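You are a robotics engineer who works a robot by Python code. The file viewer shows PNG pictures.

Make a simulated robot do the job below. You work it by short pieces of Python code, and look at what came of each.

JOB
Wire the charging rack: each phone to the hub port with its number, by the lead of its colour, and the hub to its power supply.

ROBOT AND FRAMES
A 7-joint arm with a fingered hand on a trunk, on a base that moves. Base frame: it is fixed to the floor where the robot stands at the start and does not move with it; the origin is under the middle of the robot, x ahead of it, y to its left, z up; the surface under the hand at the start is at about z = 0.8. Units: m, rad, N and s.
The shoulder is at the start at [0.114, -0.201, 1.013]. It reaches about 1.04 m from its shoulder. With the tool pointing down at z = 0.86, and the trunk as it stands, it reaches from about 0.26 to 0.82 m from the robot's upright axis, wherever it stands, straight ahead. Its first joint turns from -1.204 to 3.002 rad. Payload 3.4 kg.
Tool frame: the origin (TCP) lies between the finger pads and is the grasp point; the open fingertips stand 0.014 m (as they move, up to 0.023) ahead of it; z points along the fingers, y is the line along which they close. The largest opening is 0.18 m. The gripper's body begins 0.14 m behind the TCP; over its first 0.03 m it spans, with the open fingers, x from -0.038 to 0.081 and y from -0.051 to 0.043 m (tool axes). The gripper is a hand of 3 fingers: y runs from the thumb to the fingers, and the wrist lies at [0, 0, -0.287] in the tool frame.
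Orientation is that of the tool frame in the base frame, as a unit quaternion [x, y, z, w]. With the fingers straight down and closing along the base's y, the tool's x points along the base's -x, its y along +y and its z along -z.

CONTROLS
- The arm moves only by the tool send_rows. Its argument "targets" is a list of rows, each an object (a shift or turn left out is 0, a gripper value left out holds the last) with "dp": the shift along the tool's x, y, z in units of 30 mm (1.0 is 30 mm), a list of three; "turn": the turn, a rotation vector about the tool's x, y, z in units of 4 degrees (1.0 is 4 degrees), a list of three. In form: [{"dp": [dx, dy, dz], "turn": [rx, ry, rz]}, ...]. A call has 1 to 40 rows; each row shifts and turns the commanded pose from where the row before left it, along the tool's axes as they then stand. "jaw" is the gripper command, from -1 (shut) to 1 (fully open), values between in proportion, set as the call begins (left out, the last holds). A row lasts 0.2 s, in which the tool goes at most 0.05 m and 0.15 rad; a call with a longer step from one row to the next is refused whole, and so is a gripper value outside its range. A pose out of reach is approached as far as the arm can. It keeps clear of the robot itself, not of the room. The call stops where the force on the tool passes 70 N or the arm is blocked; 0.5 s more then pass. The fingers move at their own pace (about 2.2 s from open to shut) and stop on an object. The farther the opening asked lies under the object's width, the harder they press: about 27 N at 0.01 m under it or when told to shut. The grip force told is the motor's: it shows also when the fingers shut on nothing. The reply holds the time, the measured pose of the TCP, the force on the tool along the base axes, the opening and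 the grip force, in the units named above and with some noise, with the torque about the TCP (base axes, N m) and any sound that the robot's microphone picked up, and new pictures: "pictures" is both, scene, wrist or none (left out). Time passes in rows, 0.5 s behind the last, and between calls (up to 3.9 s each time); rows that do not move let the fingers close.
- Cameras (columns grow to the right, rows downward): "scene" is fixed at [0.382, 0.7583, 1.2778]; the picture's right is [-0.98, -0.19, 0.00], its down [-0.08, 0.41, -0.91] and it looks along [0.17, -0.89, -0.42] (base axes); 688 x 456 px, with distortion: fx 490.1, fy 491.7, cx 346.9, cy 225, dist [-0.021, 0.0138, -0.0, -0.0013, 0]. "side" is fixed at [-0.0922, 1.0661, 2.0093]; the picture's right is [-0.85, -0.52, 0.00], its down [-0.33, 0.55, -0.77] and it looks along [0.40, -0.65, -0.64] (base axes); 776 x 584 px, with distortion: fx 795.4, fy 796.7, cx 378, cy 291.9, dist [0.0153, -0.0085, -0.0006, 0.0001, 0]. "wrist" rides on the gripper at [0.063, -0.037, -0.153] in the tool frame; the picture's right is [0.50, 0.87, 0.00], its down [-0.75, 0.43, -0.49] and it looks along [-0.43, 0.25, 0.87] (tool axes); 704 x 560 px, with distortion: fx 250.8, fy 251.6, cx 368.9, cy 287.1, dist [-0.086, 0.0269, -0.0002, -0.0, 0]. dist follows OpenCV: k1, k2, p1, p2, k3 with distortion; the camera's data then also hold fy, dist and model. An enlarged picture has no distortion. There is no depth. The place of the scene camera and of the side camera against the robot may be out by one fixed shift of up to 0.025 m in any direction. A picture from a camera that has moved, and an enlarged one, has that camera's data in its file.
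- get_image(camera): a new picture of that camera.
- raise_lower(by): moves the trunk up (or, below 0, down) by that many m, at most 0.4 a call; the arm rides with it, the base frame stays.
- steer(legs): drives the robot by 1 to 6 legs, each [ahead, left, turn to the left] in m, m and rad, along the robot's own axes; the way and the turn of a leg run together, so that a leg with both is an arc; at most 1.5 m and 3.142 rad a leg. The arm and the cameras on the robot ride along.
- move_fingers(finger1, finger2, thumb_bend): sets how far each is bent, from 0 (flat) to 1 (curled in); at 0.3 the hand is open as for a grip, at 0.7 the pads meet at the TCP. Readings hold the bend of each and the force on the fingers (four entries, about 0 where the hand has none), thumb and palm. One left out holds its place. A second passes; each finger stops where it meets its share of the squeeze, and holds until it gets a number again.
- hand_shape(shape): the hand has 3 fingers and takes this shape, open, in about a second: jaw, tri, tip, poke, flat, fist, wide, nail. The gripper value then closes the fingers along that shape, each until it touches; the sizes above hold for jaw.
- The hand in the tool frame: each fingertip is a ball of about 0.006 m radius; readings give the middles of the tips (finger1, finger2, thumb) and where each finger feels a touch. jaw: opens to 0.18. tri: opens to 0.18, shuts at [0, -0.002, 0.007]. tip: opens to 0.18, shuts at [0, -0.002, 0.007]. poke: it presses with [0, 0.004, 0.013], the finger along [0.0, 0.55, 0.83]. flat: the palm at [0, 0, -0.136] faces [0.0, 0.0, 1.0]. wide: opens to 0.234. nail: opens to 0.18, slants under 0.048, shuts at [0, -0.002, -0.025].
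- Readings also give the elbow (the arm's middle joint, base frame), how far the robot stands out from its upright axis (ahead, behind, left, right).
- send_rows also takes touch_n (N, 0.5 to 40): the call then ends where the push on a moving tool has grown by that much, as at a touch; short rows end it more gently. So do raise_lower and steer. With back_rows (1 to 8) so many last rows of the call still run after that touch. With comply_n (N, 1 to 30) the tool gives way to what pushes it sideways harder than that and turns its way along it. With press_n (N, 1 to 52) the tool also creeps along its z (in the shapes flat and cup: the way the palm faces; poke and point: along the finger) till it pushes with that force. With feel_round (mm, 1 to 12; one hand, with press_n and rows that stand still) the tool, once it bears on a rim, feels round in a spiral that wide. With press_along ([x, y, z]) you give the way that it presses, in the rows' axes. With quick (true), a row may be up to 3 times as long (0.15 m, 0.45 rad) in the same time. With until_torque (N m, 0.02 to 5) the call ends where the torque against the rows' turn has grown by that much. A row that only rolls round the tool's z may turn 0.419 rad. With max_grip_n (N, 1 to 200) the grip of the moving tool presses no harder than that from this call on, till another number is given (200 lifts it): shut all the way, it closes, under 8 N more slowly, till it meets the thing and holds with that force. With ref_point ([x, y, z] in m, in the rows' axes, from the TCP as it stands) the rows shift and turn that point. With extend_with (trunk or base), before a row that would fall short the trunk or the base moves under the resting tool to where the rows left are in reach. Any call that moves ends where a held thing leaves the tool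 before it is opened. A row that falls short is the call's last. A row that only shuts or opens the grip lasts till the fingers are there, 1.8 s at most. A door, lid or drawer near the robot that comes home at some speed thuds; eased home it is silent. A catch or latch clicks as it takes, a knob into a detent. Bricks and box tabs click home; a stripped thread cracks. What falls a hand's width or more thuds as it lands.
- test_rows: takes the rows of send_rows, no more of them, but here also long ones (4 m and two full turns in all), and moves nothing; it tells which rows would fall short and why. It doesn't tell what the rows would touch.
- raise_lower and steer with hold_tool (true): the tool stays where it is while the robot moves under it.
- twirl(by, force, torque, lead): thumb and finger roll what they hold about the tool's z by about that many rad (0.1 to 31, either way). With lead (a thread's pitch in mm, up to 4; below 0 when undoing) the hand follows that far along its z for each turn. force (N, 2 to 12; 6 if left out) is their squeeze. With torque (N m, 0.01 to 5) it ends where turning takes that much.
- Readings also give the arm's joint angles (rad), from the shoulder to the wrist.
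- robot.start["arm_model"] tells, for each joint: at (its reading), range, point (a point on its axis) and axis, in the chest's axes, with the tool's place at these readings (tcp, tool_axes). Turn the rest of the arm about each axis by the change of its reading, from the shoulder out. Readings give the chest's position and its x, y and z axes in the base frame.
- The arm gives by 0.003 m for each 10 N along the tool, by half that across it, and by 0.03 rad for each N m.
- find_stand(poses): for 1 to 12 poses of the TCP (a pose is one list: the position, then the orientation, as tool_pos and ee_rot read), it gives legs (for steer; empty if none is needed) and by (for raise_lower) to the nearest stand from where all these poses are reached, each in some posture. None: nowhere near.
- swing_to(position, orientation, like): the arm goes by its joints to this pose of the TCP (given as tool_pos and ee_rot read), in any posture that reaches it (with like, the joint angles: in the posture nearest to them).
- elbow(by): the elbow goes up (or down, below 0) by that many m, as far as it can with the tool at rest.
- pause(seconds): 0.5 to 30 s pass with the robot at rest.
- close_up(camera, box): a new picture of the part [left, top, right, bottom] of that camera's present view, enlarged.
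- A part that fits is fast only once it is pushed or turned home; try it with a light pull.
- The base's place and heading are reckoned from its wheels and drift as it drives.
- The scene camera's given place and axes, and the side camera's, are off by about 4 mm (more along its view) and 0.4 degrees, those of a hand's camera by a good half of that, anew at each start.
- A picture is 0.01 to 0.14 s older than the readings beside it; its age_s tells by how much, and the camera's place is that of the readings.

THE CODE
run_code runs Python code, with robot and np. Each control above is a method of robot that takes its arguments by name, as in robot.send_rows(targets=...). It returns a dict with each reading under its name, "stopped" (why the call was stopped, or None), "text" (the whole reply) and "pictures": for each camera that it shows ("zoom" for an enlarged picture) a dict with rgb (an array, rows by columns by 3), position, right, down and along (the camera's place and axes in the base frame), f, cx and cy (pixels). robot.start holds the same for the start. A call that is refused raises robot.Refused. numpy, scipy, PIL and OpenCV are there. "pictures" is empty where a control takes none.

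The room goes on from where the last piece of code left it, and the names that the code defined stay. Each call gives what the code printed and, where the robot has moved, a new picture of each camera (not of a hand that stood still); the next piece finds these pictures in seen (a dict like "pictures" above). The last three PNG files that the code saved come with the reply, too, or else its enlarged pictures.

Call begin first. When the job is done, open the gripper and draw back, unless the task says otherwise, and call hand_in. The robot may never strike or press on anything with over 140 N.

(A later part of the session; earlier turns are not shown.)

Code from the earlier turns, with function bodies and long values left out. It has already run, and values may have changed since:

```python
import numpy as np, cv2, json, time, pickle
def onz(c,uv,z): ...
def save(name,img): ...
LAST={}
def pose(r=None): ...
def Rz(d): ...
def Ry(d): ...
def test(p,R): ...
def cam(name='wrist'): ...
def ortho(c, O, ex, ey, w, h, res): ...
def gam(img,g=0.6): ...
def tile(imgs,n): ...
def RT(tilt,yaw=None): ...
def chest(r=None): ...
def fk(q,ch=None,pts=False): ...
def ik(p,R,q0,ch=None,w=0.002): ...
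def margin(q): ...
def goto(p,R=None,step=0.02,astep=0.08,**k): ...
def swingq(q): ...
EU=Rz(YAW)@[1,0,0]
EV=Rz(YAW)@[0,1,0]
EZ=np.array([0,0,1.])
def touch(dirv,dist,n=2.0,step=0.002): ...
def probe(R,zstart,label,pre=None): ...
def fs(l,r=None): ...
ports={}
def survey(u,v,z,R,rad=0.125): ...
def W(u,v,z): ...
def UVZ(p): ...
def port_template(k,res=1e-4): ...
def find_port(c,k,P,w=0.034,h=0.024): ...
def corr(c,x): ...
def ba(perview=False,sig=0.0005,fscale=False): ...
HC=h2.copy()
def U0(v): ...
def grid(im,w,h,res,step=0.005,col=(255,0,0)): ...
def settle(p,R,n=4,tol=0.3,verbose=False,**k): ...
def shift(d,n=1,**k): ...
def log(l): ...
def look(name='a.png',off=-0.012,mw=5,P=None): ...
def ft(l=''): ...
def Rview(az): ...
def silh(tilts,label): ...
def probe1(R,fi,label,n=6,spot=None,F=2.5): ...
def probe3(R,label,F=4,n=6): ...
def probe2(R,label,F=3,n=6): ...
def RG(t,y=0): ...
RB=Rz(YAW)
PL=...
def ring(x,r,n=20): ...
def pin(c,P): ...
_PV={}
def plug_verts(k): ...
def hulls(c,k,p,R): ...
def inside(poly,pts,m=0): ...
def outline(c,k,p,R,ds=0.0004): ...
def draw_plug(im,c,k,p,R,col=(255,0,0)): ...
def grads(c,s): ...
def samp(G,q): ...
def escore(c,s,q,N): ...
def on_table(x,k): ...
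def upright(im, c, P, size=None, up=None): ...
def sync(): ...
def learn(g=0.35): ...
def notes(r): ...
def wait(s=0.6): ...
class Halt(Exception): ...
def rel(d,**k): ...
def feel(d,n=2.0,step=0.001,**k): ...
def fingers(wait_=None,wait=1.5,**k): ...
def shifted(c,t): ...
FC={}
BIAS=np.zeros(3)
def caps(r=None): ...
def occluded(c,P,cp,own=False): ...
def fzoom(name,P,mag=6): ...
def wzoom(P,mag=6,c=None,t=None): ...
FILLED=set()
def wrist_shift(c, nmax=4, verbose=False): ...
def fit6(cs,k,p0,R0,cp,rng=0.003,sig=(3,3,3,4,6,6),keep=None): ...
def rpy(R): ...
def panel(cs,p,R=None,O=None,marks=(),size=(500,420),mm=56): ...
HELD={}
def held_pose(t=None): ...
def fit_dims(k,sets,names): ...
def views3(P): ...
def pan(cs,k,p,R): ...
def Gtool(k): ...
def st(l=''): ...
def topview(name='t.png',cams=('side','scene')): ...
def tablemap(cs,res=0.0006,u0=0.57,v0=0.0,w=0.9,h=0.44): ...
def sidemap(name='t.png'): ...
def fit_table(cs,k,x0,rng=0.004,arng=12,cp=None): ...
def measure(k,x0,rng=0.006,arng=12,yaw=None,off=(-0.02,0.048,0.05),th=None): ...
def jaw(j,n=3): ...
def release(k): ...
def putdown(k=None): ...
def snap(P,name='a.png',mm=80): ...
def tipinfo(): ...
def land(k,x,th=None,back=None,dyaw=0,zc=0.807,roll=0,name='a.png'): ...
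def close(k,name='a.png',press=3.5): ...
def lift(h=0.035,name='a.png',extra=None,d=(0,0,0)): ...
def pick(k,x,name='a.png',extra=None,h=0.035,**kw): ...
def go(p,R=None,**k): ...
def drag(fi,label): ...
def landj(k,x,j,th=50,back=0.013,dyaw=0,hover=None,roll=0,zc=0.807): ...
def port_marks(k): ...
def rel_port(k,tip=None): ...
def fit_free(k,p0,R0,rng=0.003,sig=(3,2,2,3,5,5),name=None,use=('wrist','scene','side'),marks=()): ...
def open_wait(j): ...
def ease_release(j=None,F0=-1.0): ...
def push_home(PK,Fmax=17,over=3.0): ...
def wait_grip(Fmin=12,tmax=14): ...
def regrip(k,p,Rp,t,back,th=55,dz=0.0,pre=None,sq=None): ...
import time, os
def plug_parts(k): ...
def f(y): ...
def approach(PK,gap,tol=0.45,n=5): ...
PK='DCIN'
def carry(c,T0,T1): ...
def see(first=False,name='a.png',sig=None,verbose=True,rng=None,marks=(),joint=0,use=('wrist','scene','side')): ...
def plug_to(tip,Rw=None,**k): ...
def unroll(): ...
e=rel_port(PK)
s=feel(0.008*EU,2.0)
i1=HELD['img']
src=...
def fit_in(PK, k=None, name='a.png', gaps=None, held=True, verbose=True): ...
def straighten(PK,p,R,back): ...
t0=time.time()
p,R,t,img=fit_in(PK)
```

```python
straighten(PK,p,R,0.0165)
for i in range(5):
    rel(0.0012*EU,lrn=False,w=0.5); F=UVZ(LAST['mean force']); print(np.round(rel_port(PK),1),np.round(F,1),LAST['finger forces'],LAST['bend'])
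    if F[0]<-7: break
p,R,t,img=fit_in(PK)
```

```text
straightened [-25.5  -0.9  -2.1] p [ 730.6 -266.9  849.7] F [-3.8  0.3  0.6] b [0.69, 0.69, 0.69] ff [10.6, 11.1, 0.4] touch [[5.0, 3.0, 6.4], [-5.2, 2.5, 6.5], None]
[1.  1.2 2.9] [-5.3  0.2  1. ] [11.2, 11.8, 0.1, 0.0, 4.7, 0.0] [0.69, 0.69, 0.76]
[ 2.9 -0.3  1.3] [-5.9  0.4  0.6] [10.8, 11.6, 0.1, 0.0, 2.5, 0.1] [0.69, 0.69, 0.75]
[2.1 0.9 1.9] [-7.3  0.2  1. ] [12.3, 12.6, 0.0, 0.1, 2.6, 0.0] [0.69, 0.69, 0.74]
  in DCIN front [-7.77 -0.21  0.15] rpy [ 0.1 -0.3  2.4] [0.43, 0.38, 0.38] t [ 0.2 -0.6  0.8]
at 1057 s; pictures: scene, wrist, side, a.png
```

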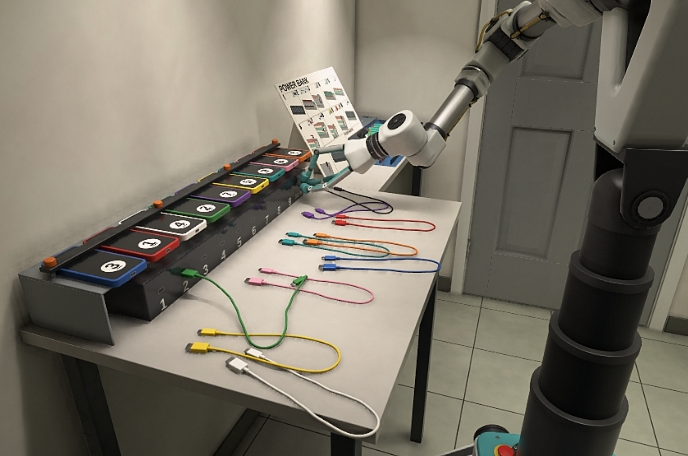

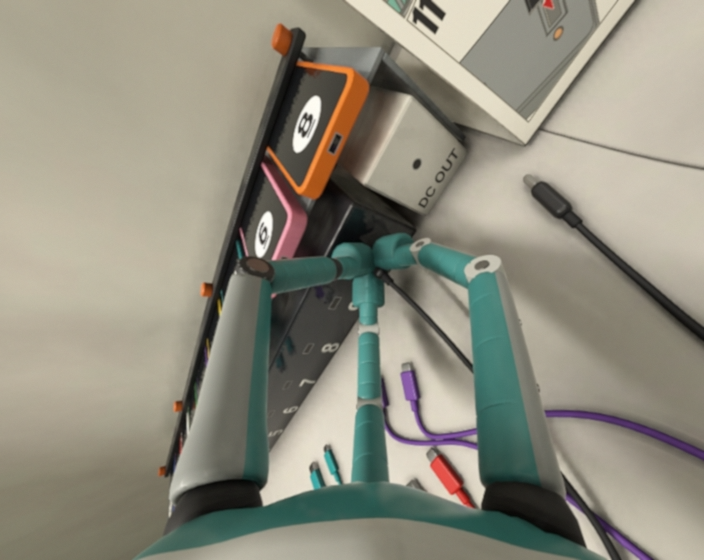

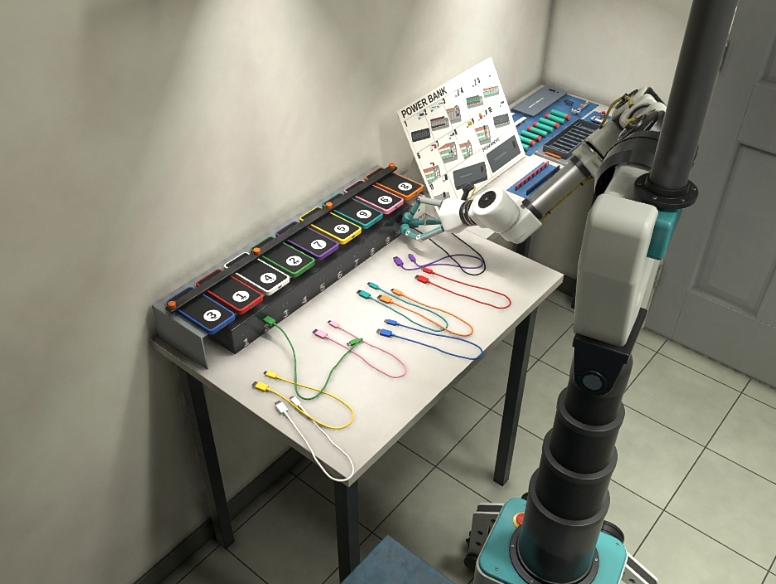

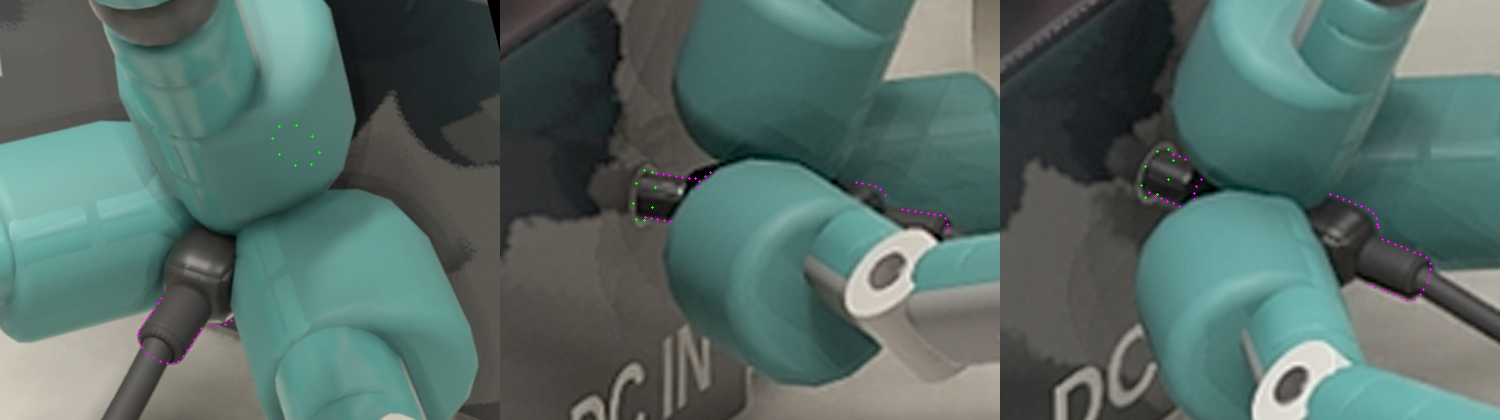

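```python
jaw(-0.955,3); wait(1.0); st()
sn=push_home(PK,Fmax=17,over=4)
p,R,t,img=fit_in(PK)
```

```text
p [ 732.6 -267.2  849.1] F [-6.7  0.3  1. ] b [0.69, 0.69, 0.75] ff [15.3, 15.6, 2.9] touch [[4.6, 4.1, 5.6], [-4.7, 3.9, 6.3], [-0.3, 1.9, 5.7]]
!! heard: snap
  push [(3.0, -7.1, 3.8), (3.3, -9.2, 3.6), (3.7, -9.3, 1.1), (4.2, -10.8, 2.2), (7.7, -9.0, 2.0), (8.8, -9.9, 1.3)] SNAP
  end p [ 739.2 -267.8  850.5] F [-9.9  1.4  1.1] b [0.69, 0.69, 0.73] ff [15.4, 16.8, 1.3] touch [[5.1, 4.7, 4.4], [-4.7, 5.1, 4.4], [0.7, 2.0, 6.4]]
  in DCIN front [-2.94  0.1   0.36] rpy [-0.3  2.7  2.9] [0.3, 0.38, 0.41] t [0.7 0.6 1.2]
at 1067 s; pictures: scene, wrist, side, a.png
```

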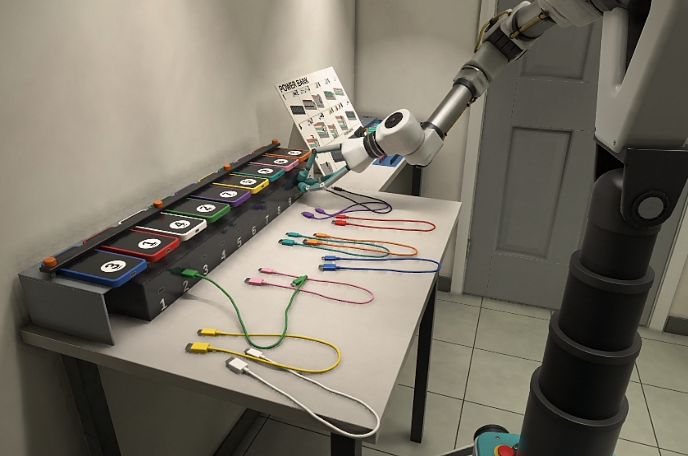

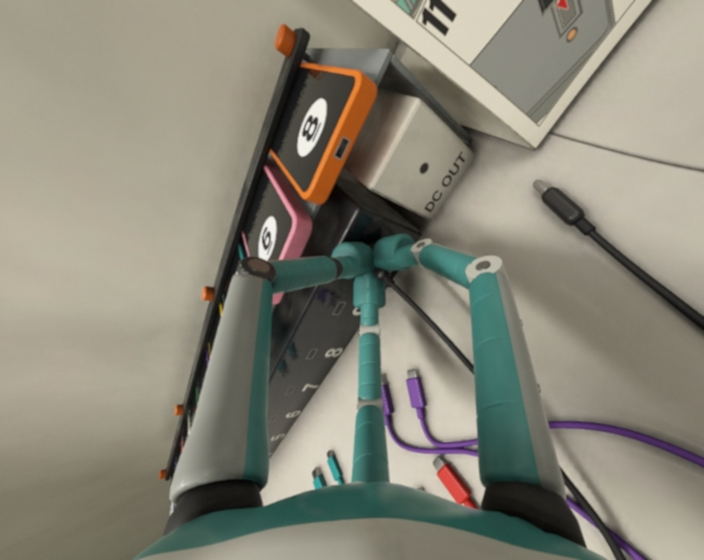

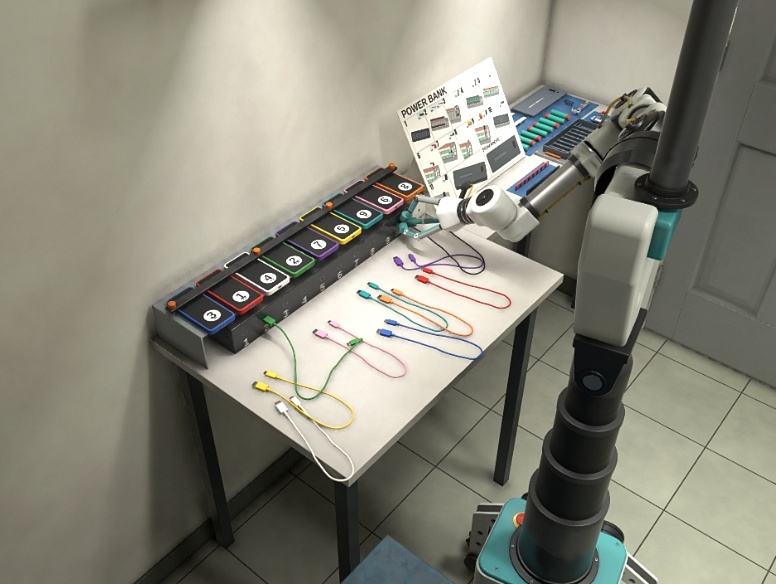

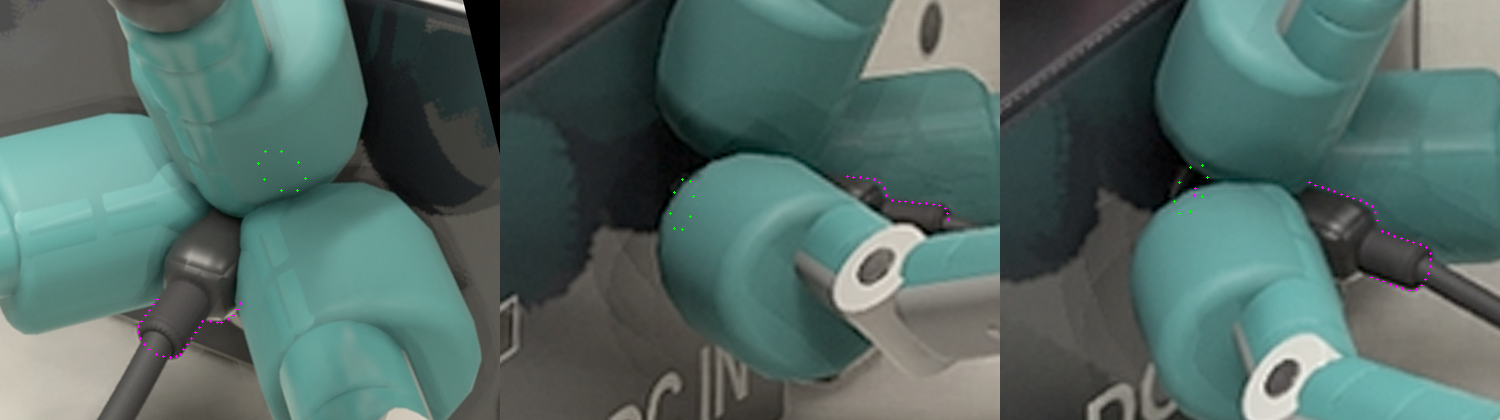

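```python
for i in range(2):
    rel(0.0012*EU+[0,0,-0.0005],lrn=False,w=0.5); st()
    if UVZ(LAST['mean force'])[0]<-13: break
ease_release(); FILLED.add(PK)
rel(W(-0.02,0.03,0.0))
p,R,t,img=fit_in(PK,'D',held=False)
```

```text
p [ 738.7 -266.7  851. ] F [-11.8   0.7   1.2] b [0.69, 0.69, 0.73] ff [15.9, 16.8, 1.1] touch [[5.3, 3.5, 5.0], [-4.5, 5.2, 5.1], [0.2, 2.2, 7.5]]
 p [ 739.1 -266.9  850.9] F [-12.5   1.2   1.6] b [0.69, 0.69, 0.75] ff [16.0, 17.0, 0.8] touch [[3.6, 4.5, 5.3], [-6.0, 4.9, 4.9], [0.5, 1.9, 6.1]]
  eased p [ 738.8 -266.6  850.4] F [-2.   0.7 -0.6] b [0.69, 0.69, 0.74] ff [14.6, 15.6, 0.6] touch [[4.5, 4.0, 5.6], [-6.3, 3.7, 6.3], [-0.3, 2.0, 6.2]]
  open p [ 738.7 -267.   851.3] F [-0.   0.5 -0.3] b [0.68, 0.67, 0.67] ff [0.0, 0.0, 0.0] touch []
  in DCIN front [-0.97  0.12  0.31] rpy [1.7 0.5 1.7] [0.17, 0.42, 0.31] t [0.5 0.7 0.8]
at 1087 s; pictures: scene, wrist, side, a.png
```

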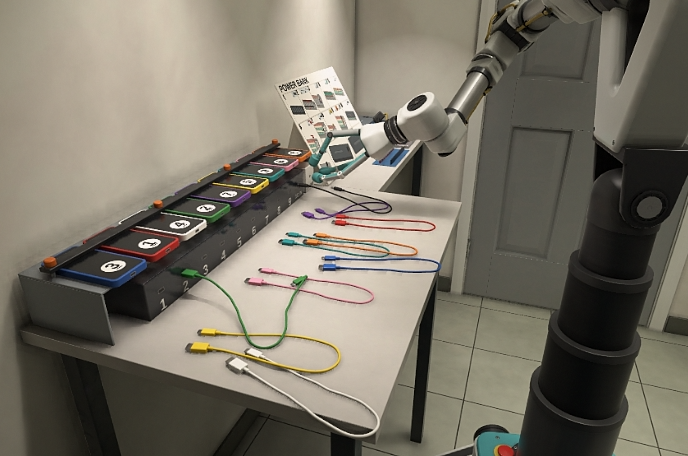

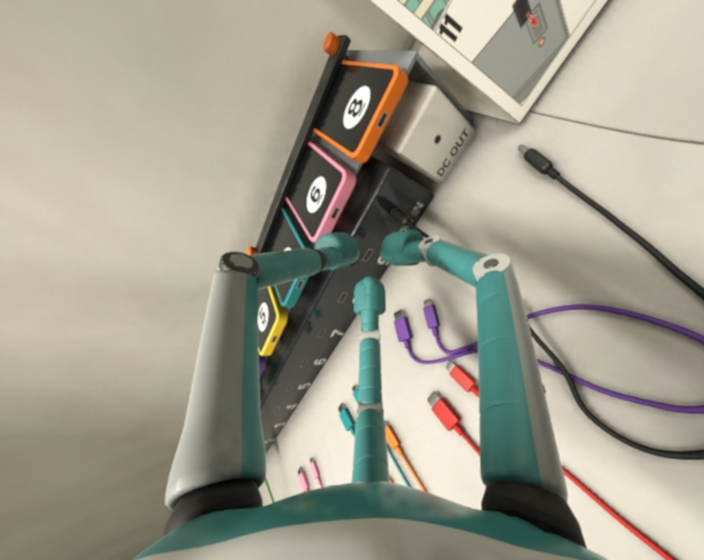

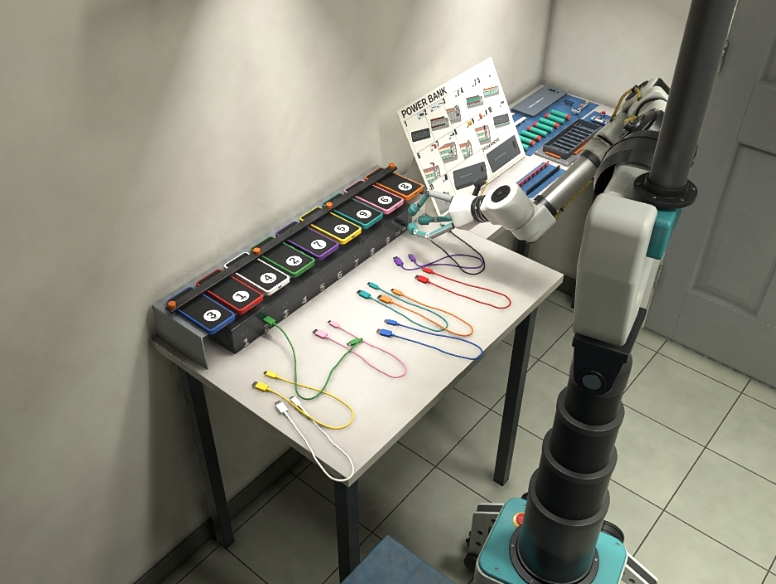

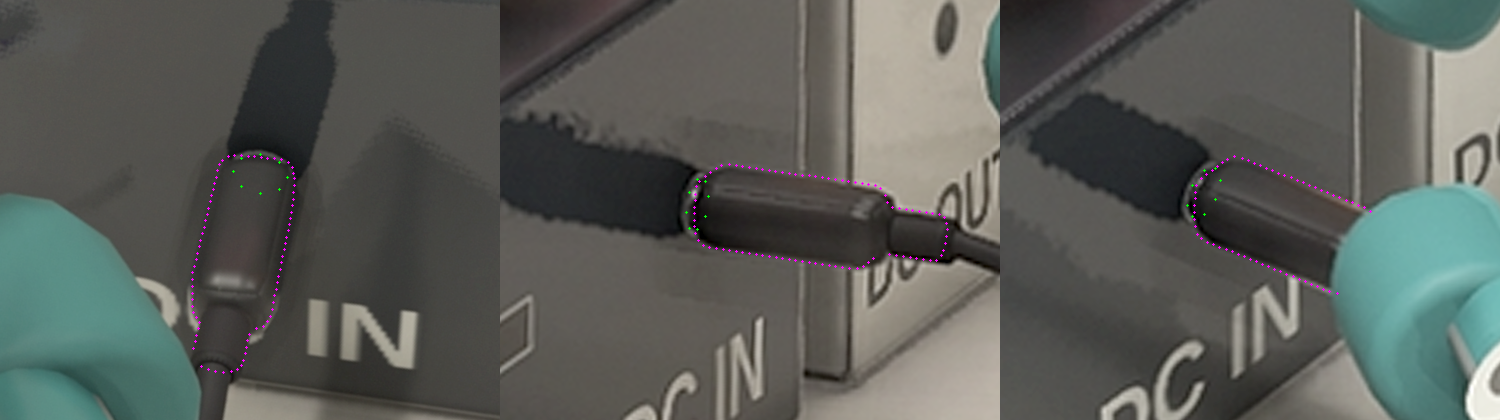

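```python
def sideview(PK,n=4,camn='scene',w=0.05,h=0.02,res=0.00004):
    P=ports[PK]-0.016*EU; ims=[ortho(fzoom(camn,P),P,-EU,EZ,w,h,res).astype(float) for i in range(n)]
    im=gam(np.mean(ims,0).astype(np.uint8),0.55)
    for mm in range(0,41):
        x=int(im.shape[1]/2+(mm/1000-0.016)/res); cv2.line(im,(x,0),(x,25 if mm%5==0 else 10),(255,0,0),1)
        if mm%5==0: cv2.putText(im,str(mm),(x+2,38),0,0.5,(255,0,0),1)
    return im
save('a.png',np.vstack([sideview('DCIN'),sideview('H2')]))
```

```text
at 1087 s; pictures: a.png
```

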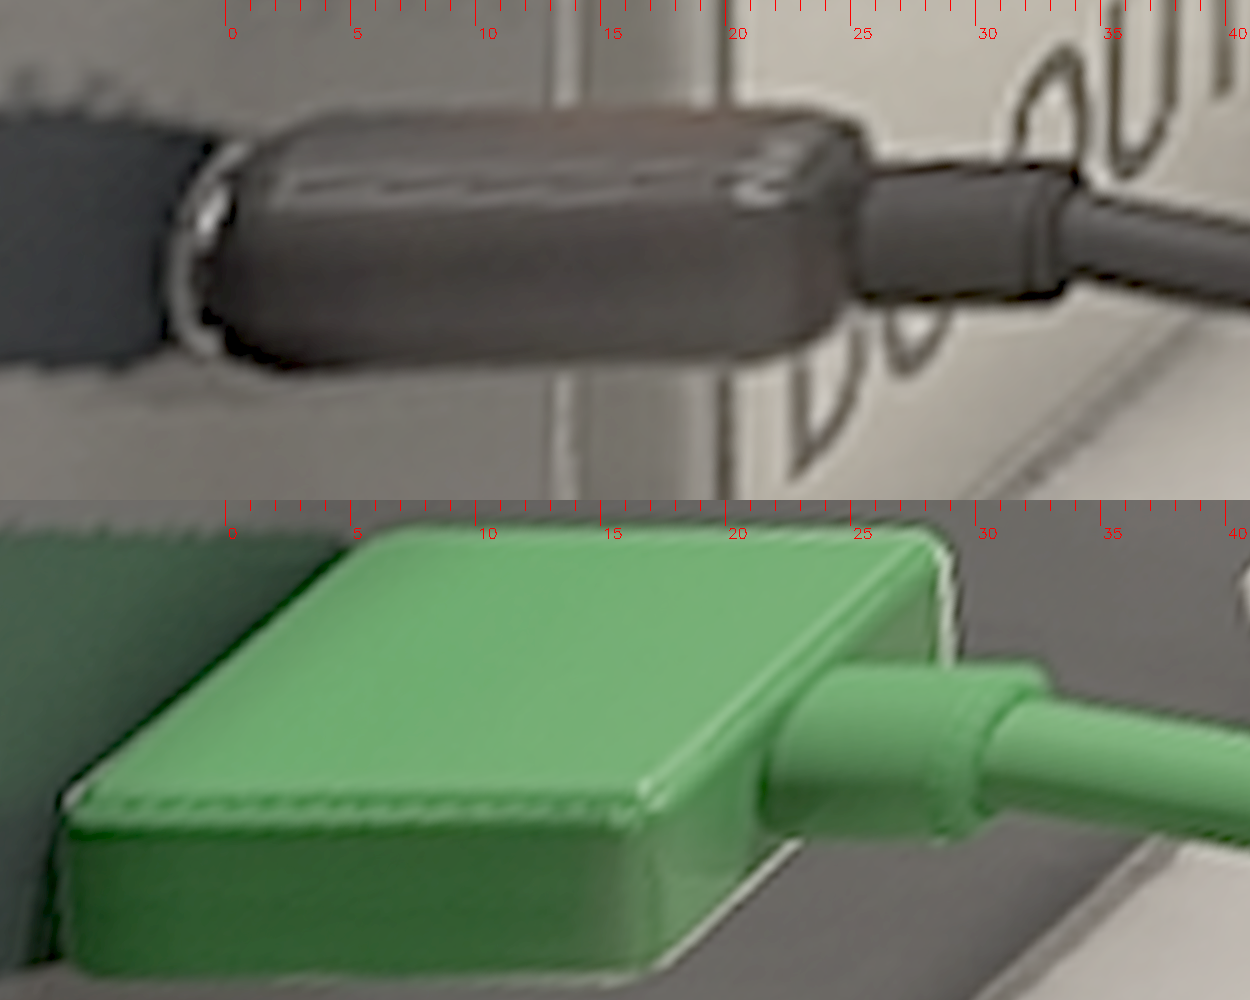

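```python
src='''
def seat(PK,k,p,R,t,Fmax=17,back=None,sq=None,dz=-0.0015,nmax=16):
    back=back or {'A':0.020,'C':0.018,'D':0.0195}[k]; sq=sq or {'A':-0.89,'C':-0.94,'D':-0.975}[k]
    regrip(k,p,R,t,back,dz=dz,sq=sq); wait_grip(17,5); log=[]
    e=rel_port(PK,p-back*R[:,0])
    if max(abs(e[1]),abs(e[2]))>0.8: straighten(PK,p,R,back)
    u0=UVZ(pose()[0])[0]
    for i in range(nmax):
        F=UVZ(LAST['mean force'])
        d=0.0016*EU+np.clip(F[1]*0.0002,-0.0005,0.0005)*EV*(abs(F[1])>1)+np.clip(F[2]*0.0002,-0.0005,0.0005)*EZ*(abs(F[2])>1)
        rel(d,lrn=False,w=0.5); F=UVZ(LAST['mean force']); du=(UVZ(pose()[0])[0]-u0)*1000; log.append((round(float(du),1),round(float(F[0]),1)))
        if F[0]<-Fmax or du>-rel_port(PK,p)[0]+6: break
    print('  seat',log); st('  end')
'''
exec(src); open('/workdir/lib21.py','w').write(src)
seat('DCIN','D',p,R,t)
ease_release()
rel(W(-0.02,0.0,0.0))
save('a.png',sideview('DCIN'))
```

```text
regrip at [1.4 1.3 1.6]
  closed p [ 734.5 -264.8  848.7] F [ 1.7 -1.5  5.5] b [0.7, 0.71, 0.78] ff [20.9, 22.9, 0.0] touch [[4.7, 0.2, 8.3], [-4.0, -1.1, 8.5], None]
  grip [20.9, 22.9] after 0 s
!! stopped in row 1: the held thing left the tool; the commanded pose is now the measured one
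STOPPED: stopped in row 1: the held thing left the tool; the commanded pose is now the measured one
Traceback (most recent call last):
  File "code101", line 16, in <module>
    seat('DCIN','D',p,R,t)
    ~~~~^^^^^^^^^^^^^^^^^^
Halt: stopped in row 1: the held thing left the tool; the commanded pose is now the measured one
at 1106 s; pictures: scene, wrist, side
```

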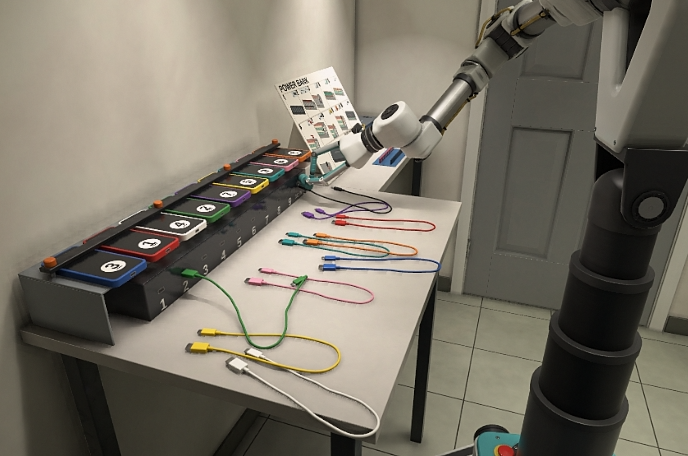

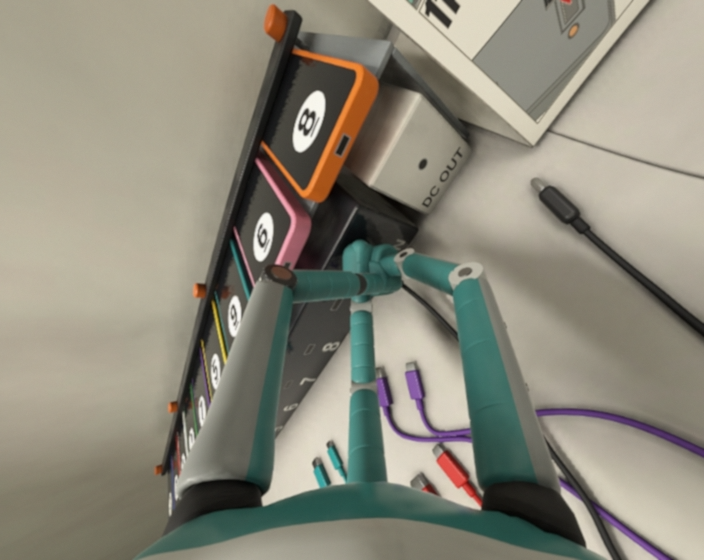

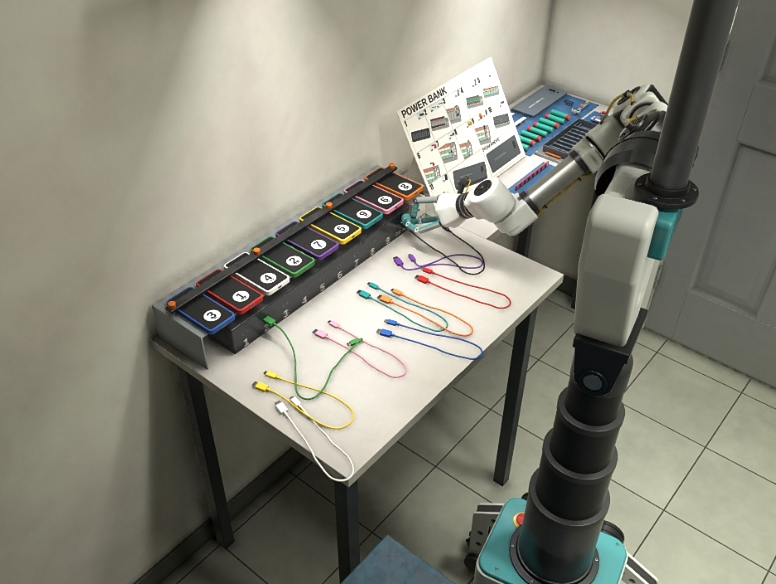

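```python
st(); print(LAST['fingertips'])
HELD.clear(); sync()
rel(W(-0.006,0,0.012),step=0.003,lrn=False); st()
jaw(-0.75); wait(1.0); st()
rel(W(-0.04,0,0.03))
save('a.png',sideview('DCIN'))
```

```text
p [ 737.5 -266.7  850. ] F [-9.1 -0.5  3. ] b [0.73, 0.76, 0.79] ff [0.0, 0.0, 17.8] touch [None, None, [1.1, 13.4, -2.0]]
[[-0.0023, -0.0023, 0.0036], [0.0091, -0.0131, 0.0], [0.0, 0.0189, -0.0034]]
 p [ 735.5 -266.   862.1] F [-3.   0.4  0.5] b [0.73, 0.76, 0.74] ff [0.0, 0.1, 0.1] touch []
 p [ 734.9 -268.   861.7] F [-3.7 -0.1 -0.8] b [0.65, 0.65, 0.65] ff [0.0, 0.0, 5.0] touch [None, None, [0.0, -18.0, 14.2]]
at 1115 s; pictures: scene, wrist, side, a.png
```

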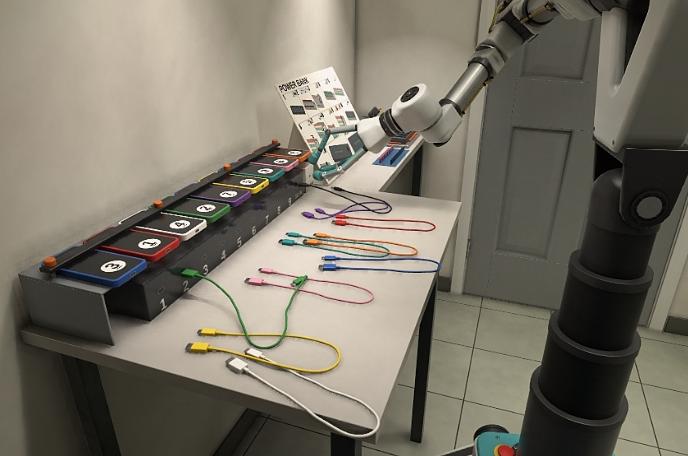

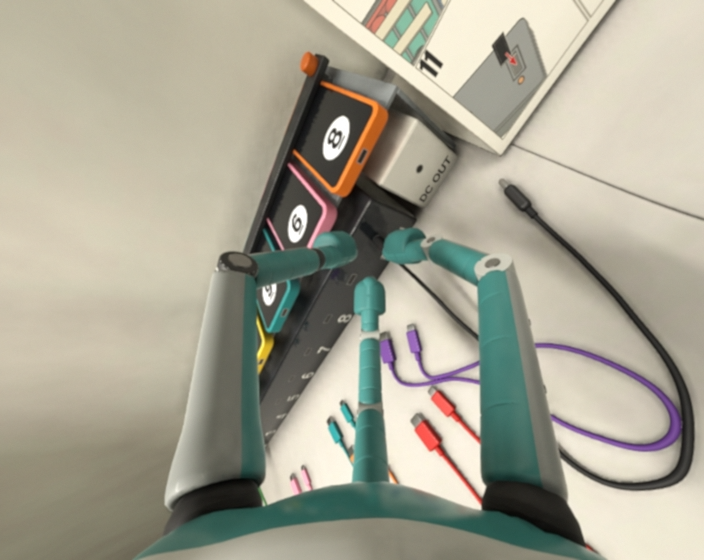

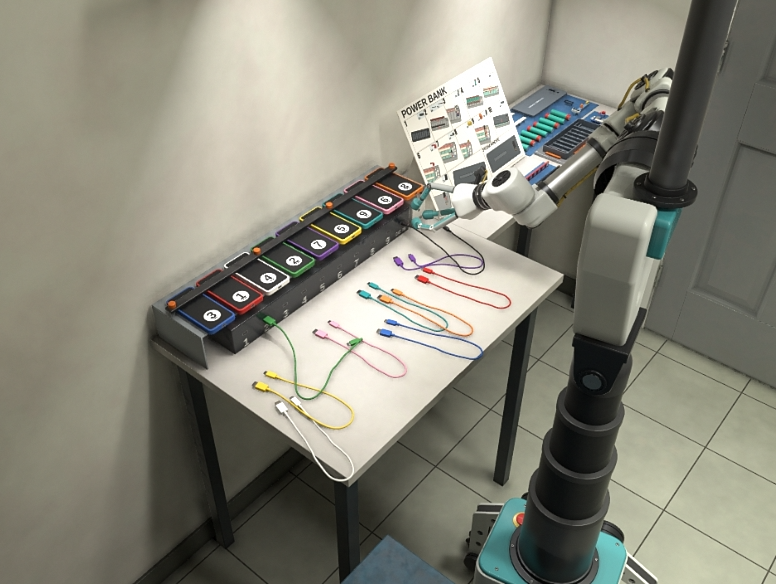

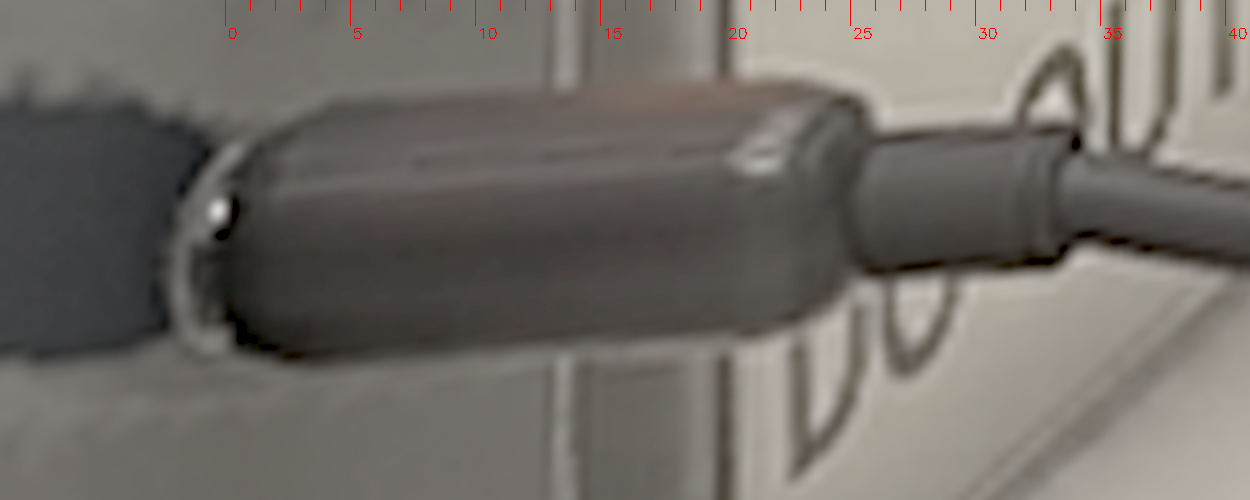

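```python
src='''
def tipmid():
    p,R=pose(); return p+R@np.mean(np.array(LAST['fingertips'])[:2],0)
def shove(PK,k,p,Rp,t,Fmax=15,th=55,j1=-0.895,j2=-0.935,nmax=22,verbose=True):
    # straddle the tail and push on the back face of the body
    L=PL[k]['L']/1000; R=RG(th,0); HELD.clear(); jaw(j1); wait(0.5)
    G=np.array([0,0.0046,0.007]); Gw=p-(L+0.008)*Rp[:,0]; pg=Gw-t-R@G
    go(pg+W(-0.006,0,0.03),R,step=0.008); go(pg+W(0,0,0.011),R,step=0.005)
    for i in range(4):
        e=UVZ(pose()[0]-pg)*1000
        if abs(e[1])<0.8 and abs(e[0])<1.5: break
        go(pg+W(0,0,0.011+0.001*(i%2*2-1)),R)
    s=go(pg,R,step=0.002,touch_n=2.5)
    for i in range(4):
        e=UVZ(pose()[0]-pg)*1000
        if max(abs(e[1]),abs(e[2]))<0.9: break
        go(pg+0.0007*EU*(i%2*2-1),R,step=0.002)
    print('  astride',np.round(e,1),s); jaw(j2); wait(0.5); st('  narrowed'); log=[]; snapd=False
    for i in range(nmax):
        F=UVZ(LAST['mean force']); m=rel_port(PK,tipmid()+t)
        d=0.0015*EU-np.clip(m[1]*0.0002,-0.0005,0.0005)*EV*(abs(m[1])>0.8)-np.clip(m[2]*0.0002,-0.0005,0.0005)*EZ*(abs(m[2])>0.8)
        rel(d,lrn=False,w=0); txt=LAST['text']; wait(0.5); txt+=LAST['text']; snapd|='snap' in txt
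        F=UVZ(LAST['mean force']); m=rel_port(PK,tipmid()+t); log.append((round(float(m[0]),1),round(float(m[2]),1),round(float(F[0]),1)))
        if F[0]<-Fmax or m[0]>-(L*1000-1.5): break
    if verbose: print('  shove',log,'SNAP' if snapd else ''); st('  end '+tipinfo())
    return snapd
def unshove(j=-0.86):
    for i in range(12):
        F=UVZ(LAST['mean force'])
        if F[0]>-2.5: break
        rel(-np.clip(-F[0]*0.0004,0.0009,0.003)*EU,lrn=False,w=0.5)
    open_wait(j); sync(); st('  opened')
    rel(W(-0.004,0,0.012),step=0.003,w=0,lrn=False); rel(W(-0.03,0,0.035),step=0.008)
'''
exec(src); open('/workdir/lib22.py','w').write(src)
rel(W(0,0.03,0)); p,R,t,img=fit_in('DCIN','D',held=False,name=None,gaps=[1.0,1.6,2.2])
shove('DCIN','D',p,R,t)
snap(ports['DCIN']-0.02*EU,mm=70)
```

```text
in DCIN front [-1.41  0.06  0.5 ] rpy [2.5 3.1 0.1] [0.18, 0.44, 0.33] t [0.9 0.2 1.5]
  astride [0.9 0.6 0.5] None
  narrowed p [ 723.  -264.6  848.4] F [-0.5 -0.3  0.4] b [0.68, 0.68, 0.68] ff [1.2, 0.2, 0.0] touch [[4.8, 3.6, 10.2], None, None]
  shove [(-29.6, 1.2, -1.0), (-29.7, 0.7, -3.7), (-29.3, 0.6, -5.7), (-28.6, 0.6, -6.0), (-23.0, 2.1, -1.7), (-22.1, 0.6, -3.1), (-23.8, 1.5, -4.2), (-23.4, 0.5, -5.7), (-20.9, -1.0, -7.1)] 
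  end x [ 8.9 -8.4] h [37.1 37. ] p [ 732.3 -265.5  845.3] F [-7.1 -1.6  1.7] b [0.68, 0.68, 0.68] ff [9.2, 7.4, 0.0] touch [[6.0, 5.2, 7.9], [-5.4, 5.4, 8.8], None]
at 1141 s; pictures: scene, wrist, side, a.png
```

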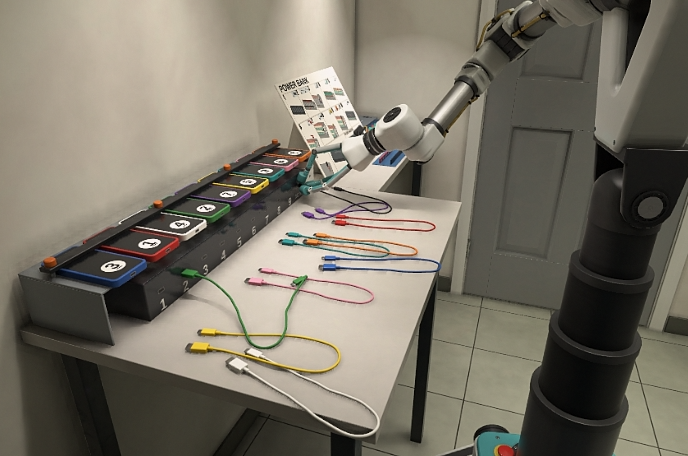

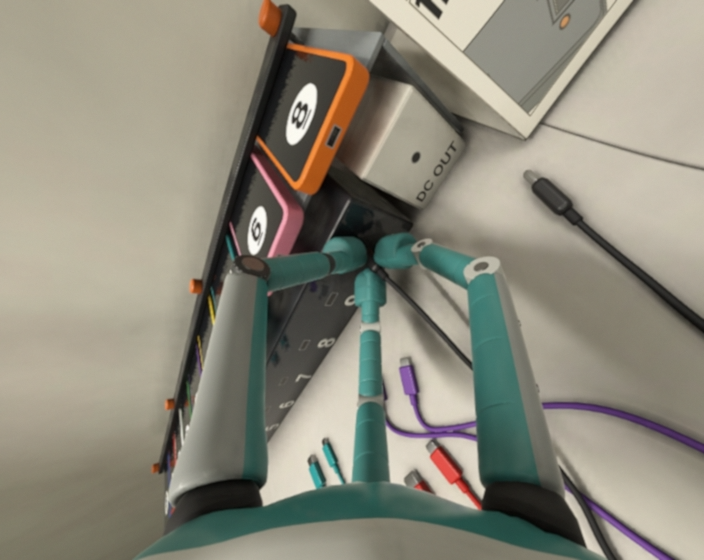

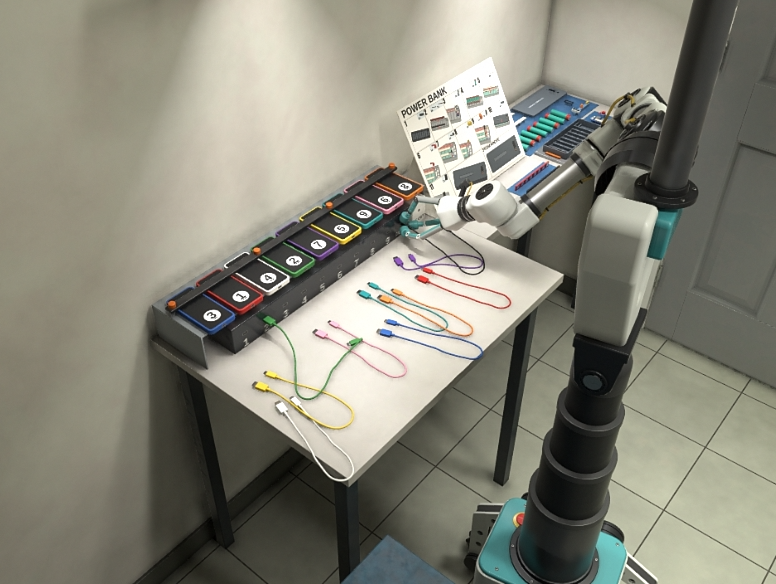

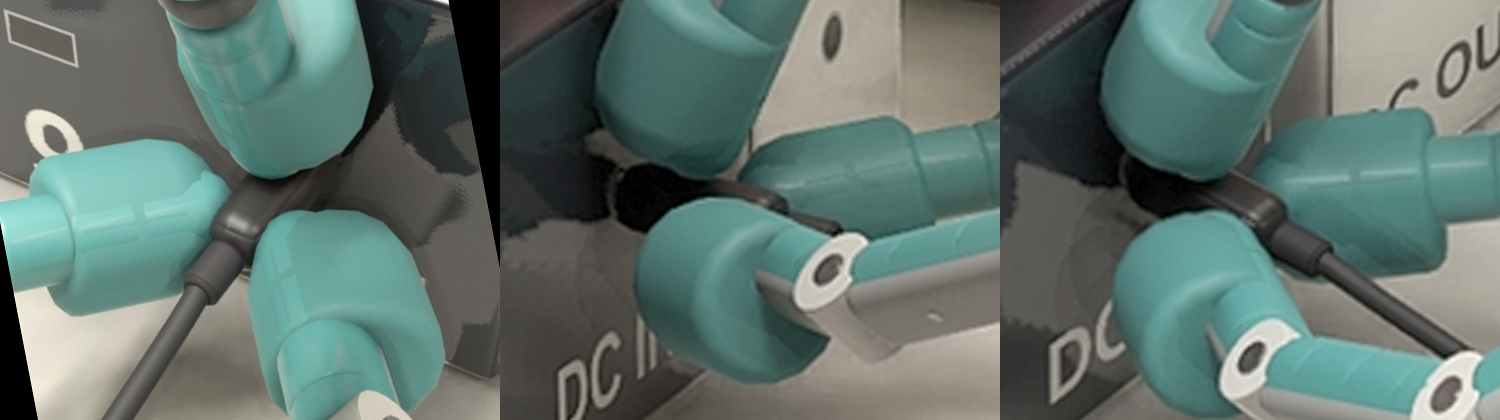

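```python
jaw(-0.96); wait(1.0); st(tipinfo()); log=[]
for i in range(12):
    rel(0.0015*EU,lrn=False,w=0.5); F=UVZ(LAST['mean force']); m=rel_port('DCIN',tipmid()+t); log.append((round(float(m[0]),1),round(float(m[2]),1),round(float(F[0]),1),LAST['finger forces'][0],LAST['finger forces'][4]))
    if F[0]<-16 or m[0]>-16.5: break
print(log); st()
HELD['k']='D'; ease_release(); rel(W(-0.02,0,0))
save('a.png',sideview('DCIN'))
```

```text
x [ 8.8 -7.4] h [39.4 39.6] p [ 733.9 -265.7  846.6] F [-4.7 -1.   1.5] b [0.68, 0.69, 0.69] ff [9.9, 9.4, 4.0] touch [[5.9, 5.3, 7.3], [-4.5, 3.6, 7.2], [0.3, -2.7, 8.0]]
[(-19.1, 1.3, -6.3, 9.6, 3.9), (-18.4, 0.6, -8.6, 12.1, 3.9), (-18.3, 1.0, -9.4, 9.3, 2.5), (-17.7, 0.6, -11.3, 10.3, 3.9), (-16.3, 1.3, -11.7, 11.0, 3.4)]
 p [ 738.5 -264.9  848.6] F [-11.7  -0.6   3.6] b [0.68, 0.69, 0.73] ff [11.0, 10.8, 3.4] touch [[5.7, 6.5, 7.3], [-3.6, 5.7, 6.8], [0.0, -1.1, 8.1]]
  eased p [ 736.2 -264.5  848.7] F [-2.  -0.6 -0.2] b [0.68, 0.69, 0.69] ff [8.2, 7.4, 0.9] touch [[6.3, 6.2, 6.9], [-4.3, 4.8, 6.5], [-0.3, -0.7, 8.9]]
  open p [ 736.3 -264.7  848.4] F [-0.7 -0.1 -0.1] b [0.67, 0.66, 0.66] ff [0.1, 0.1, 1.6] touch [None, None, [1.8, -15.4, 13.8]]
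at 1160 s; pictures: scene, wrist, side, a.png
```

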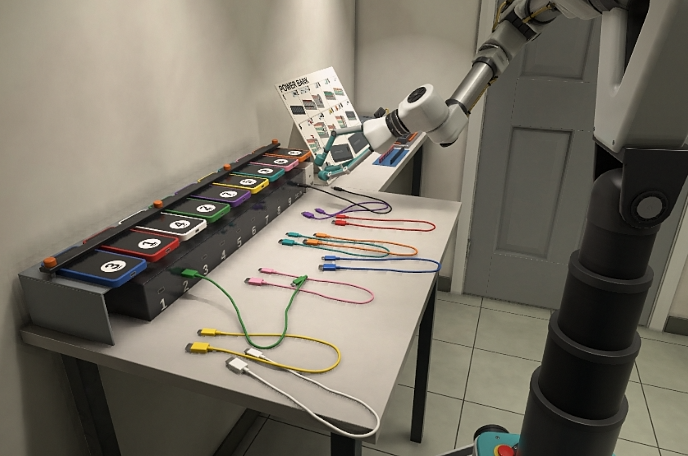

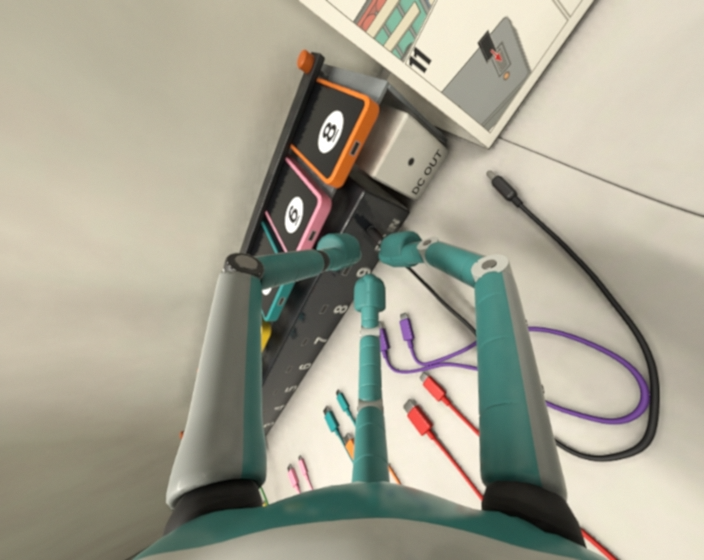

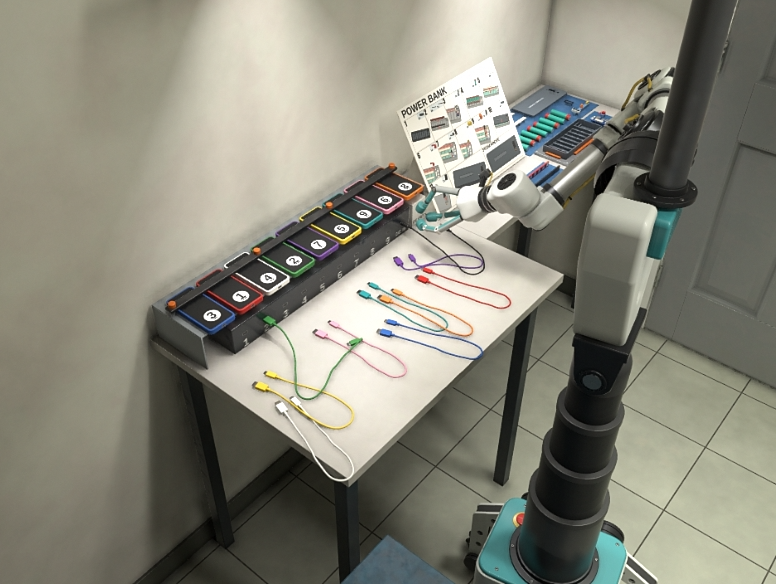

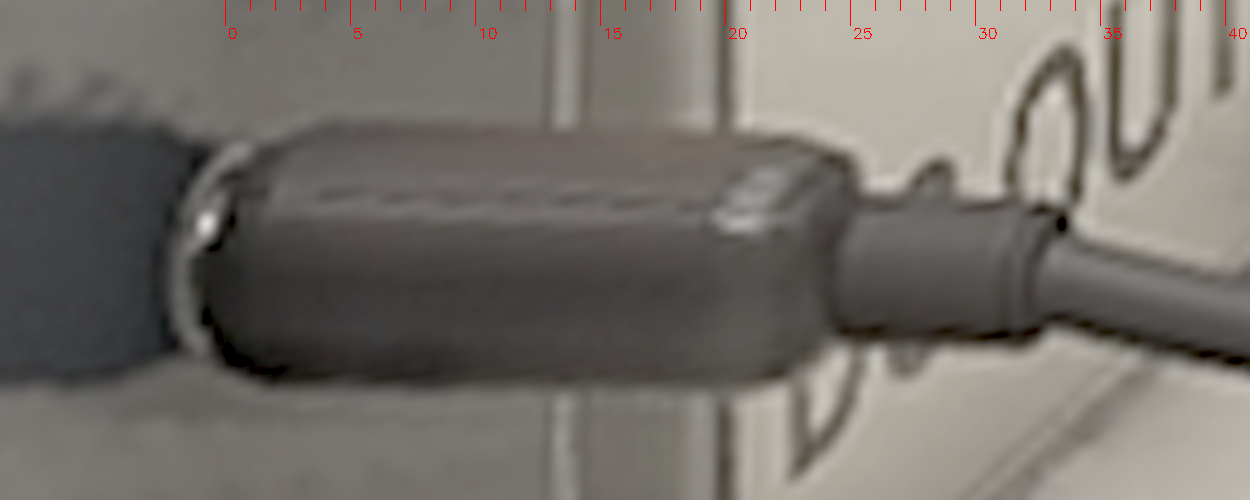

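```python
PL['D'].update(L=23.6,rl=7.9,sl=9.6,cl=2.0,cw=1.0); _PV.clear()
def pix(u,v,name='wrist',z=0.804):
    c=cam(name); c=corr(c,HC if name=='wrist' else FC[name]); P=onz(c,[(u,v)],z)[0]+(BIAS if name=='wrist' else 0); return UVZ(P)[:2]
def guess(front,rear,name='wrist'):
    a=pix(*front,name); b=pix(*rear,name); return np.r_[a,np.degrees(np.arctan2((a-b)[1],(a-b)[0]))]
x0=guess((495,177),(513,196)); print(x0)
rel(W(-0.02,0,0.01))
x,s,im=measure('D',x0,th=53); save('a.png',im)
```

```text
[  0.6985  -0.364  -14.219 ]
fit D [ 696.6 -361.7  -13.6] 0.35
at 1164 s; pictures: scene, wrist, side, a.png
```

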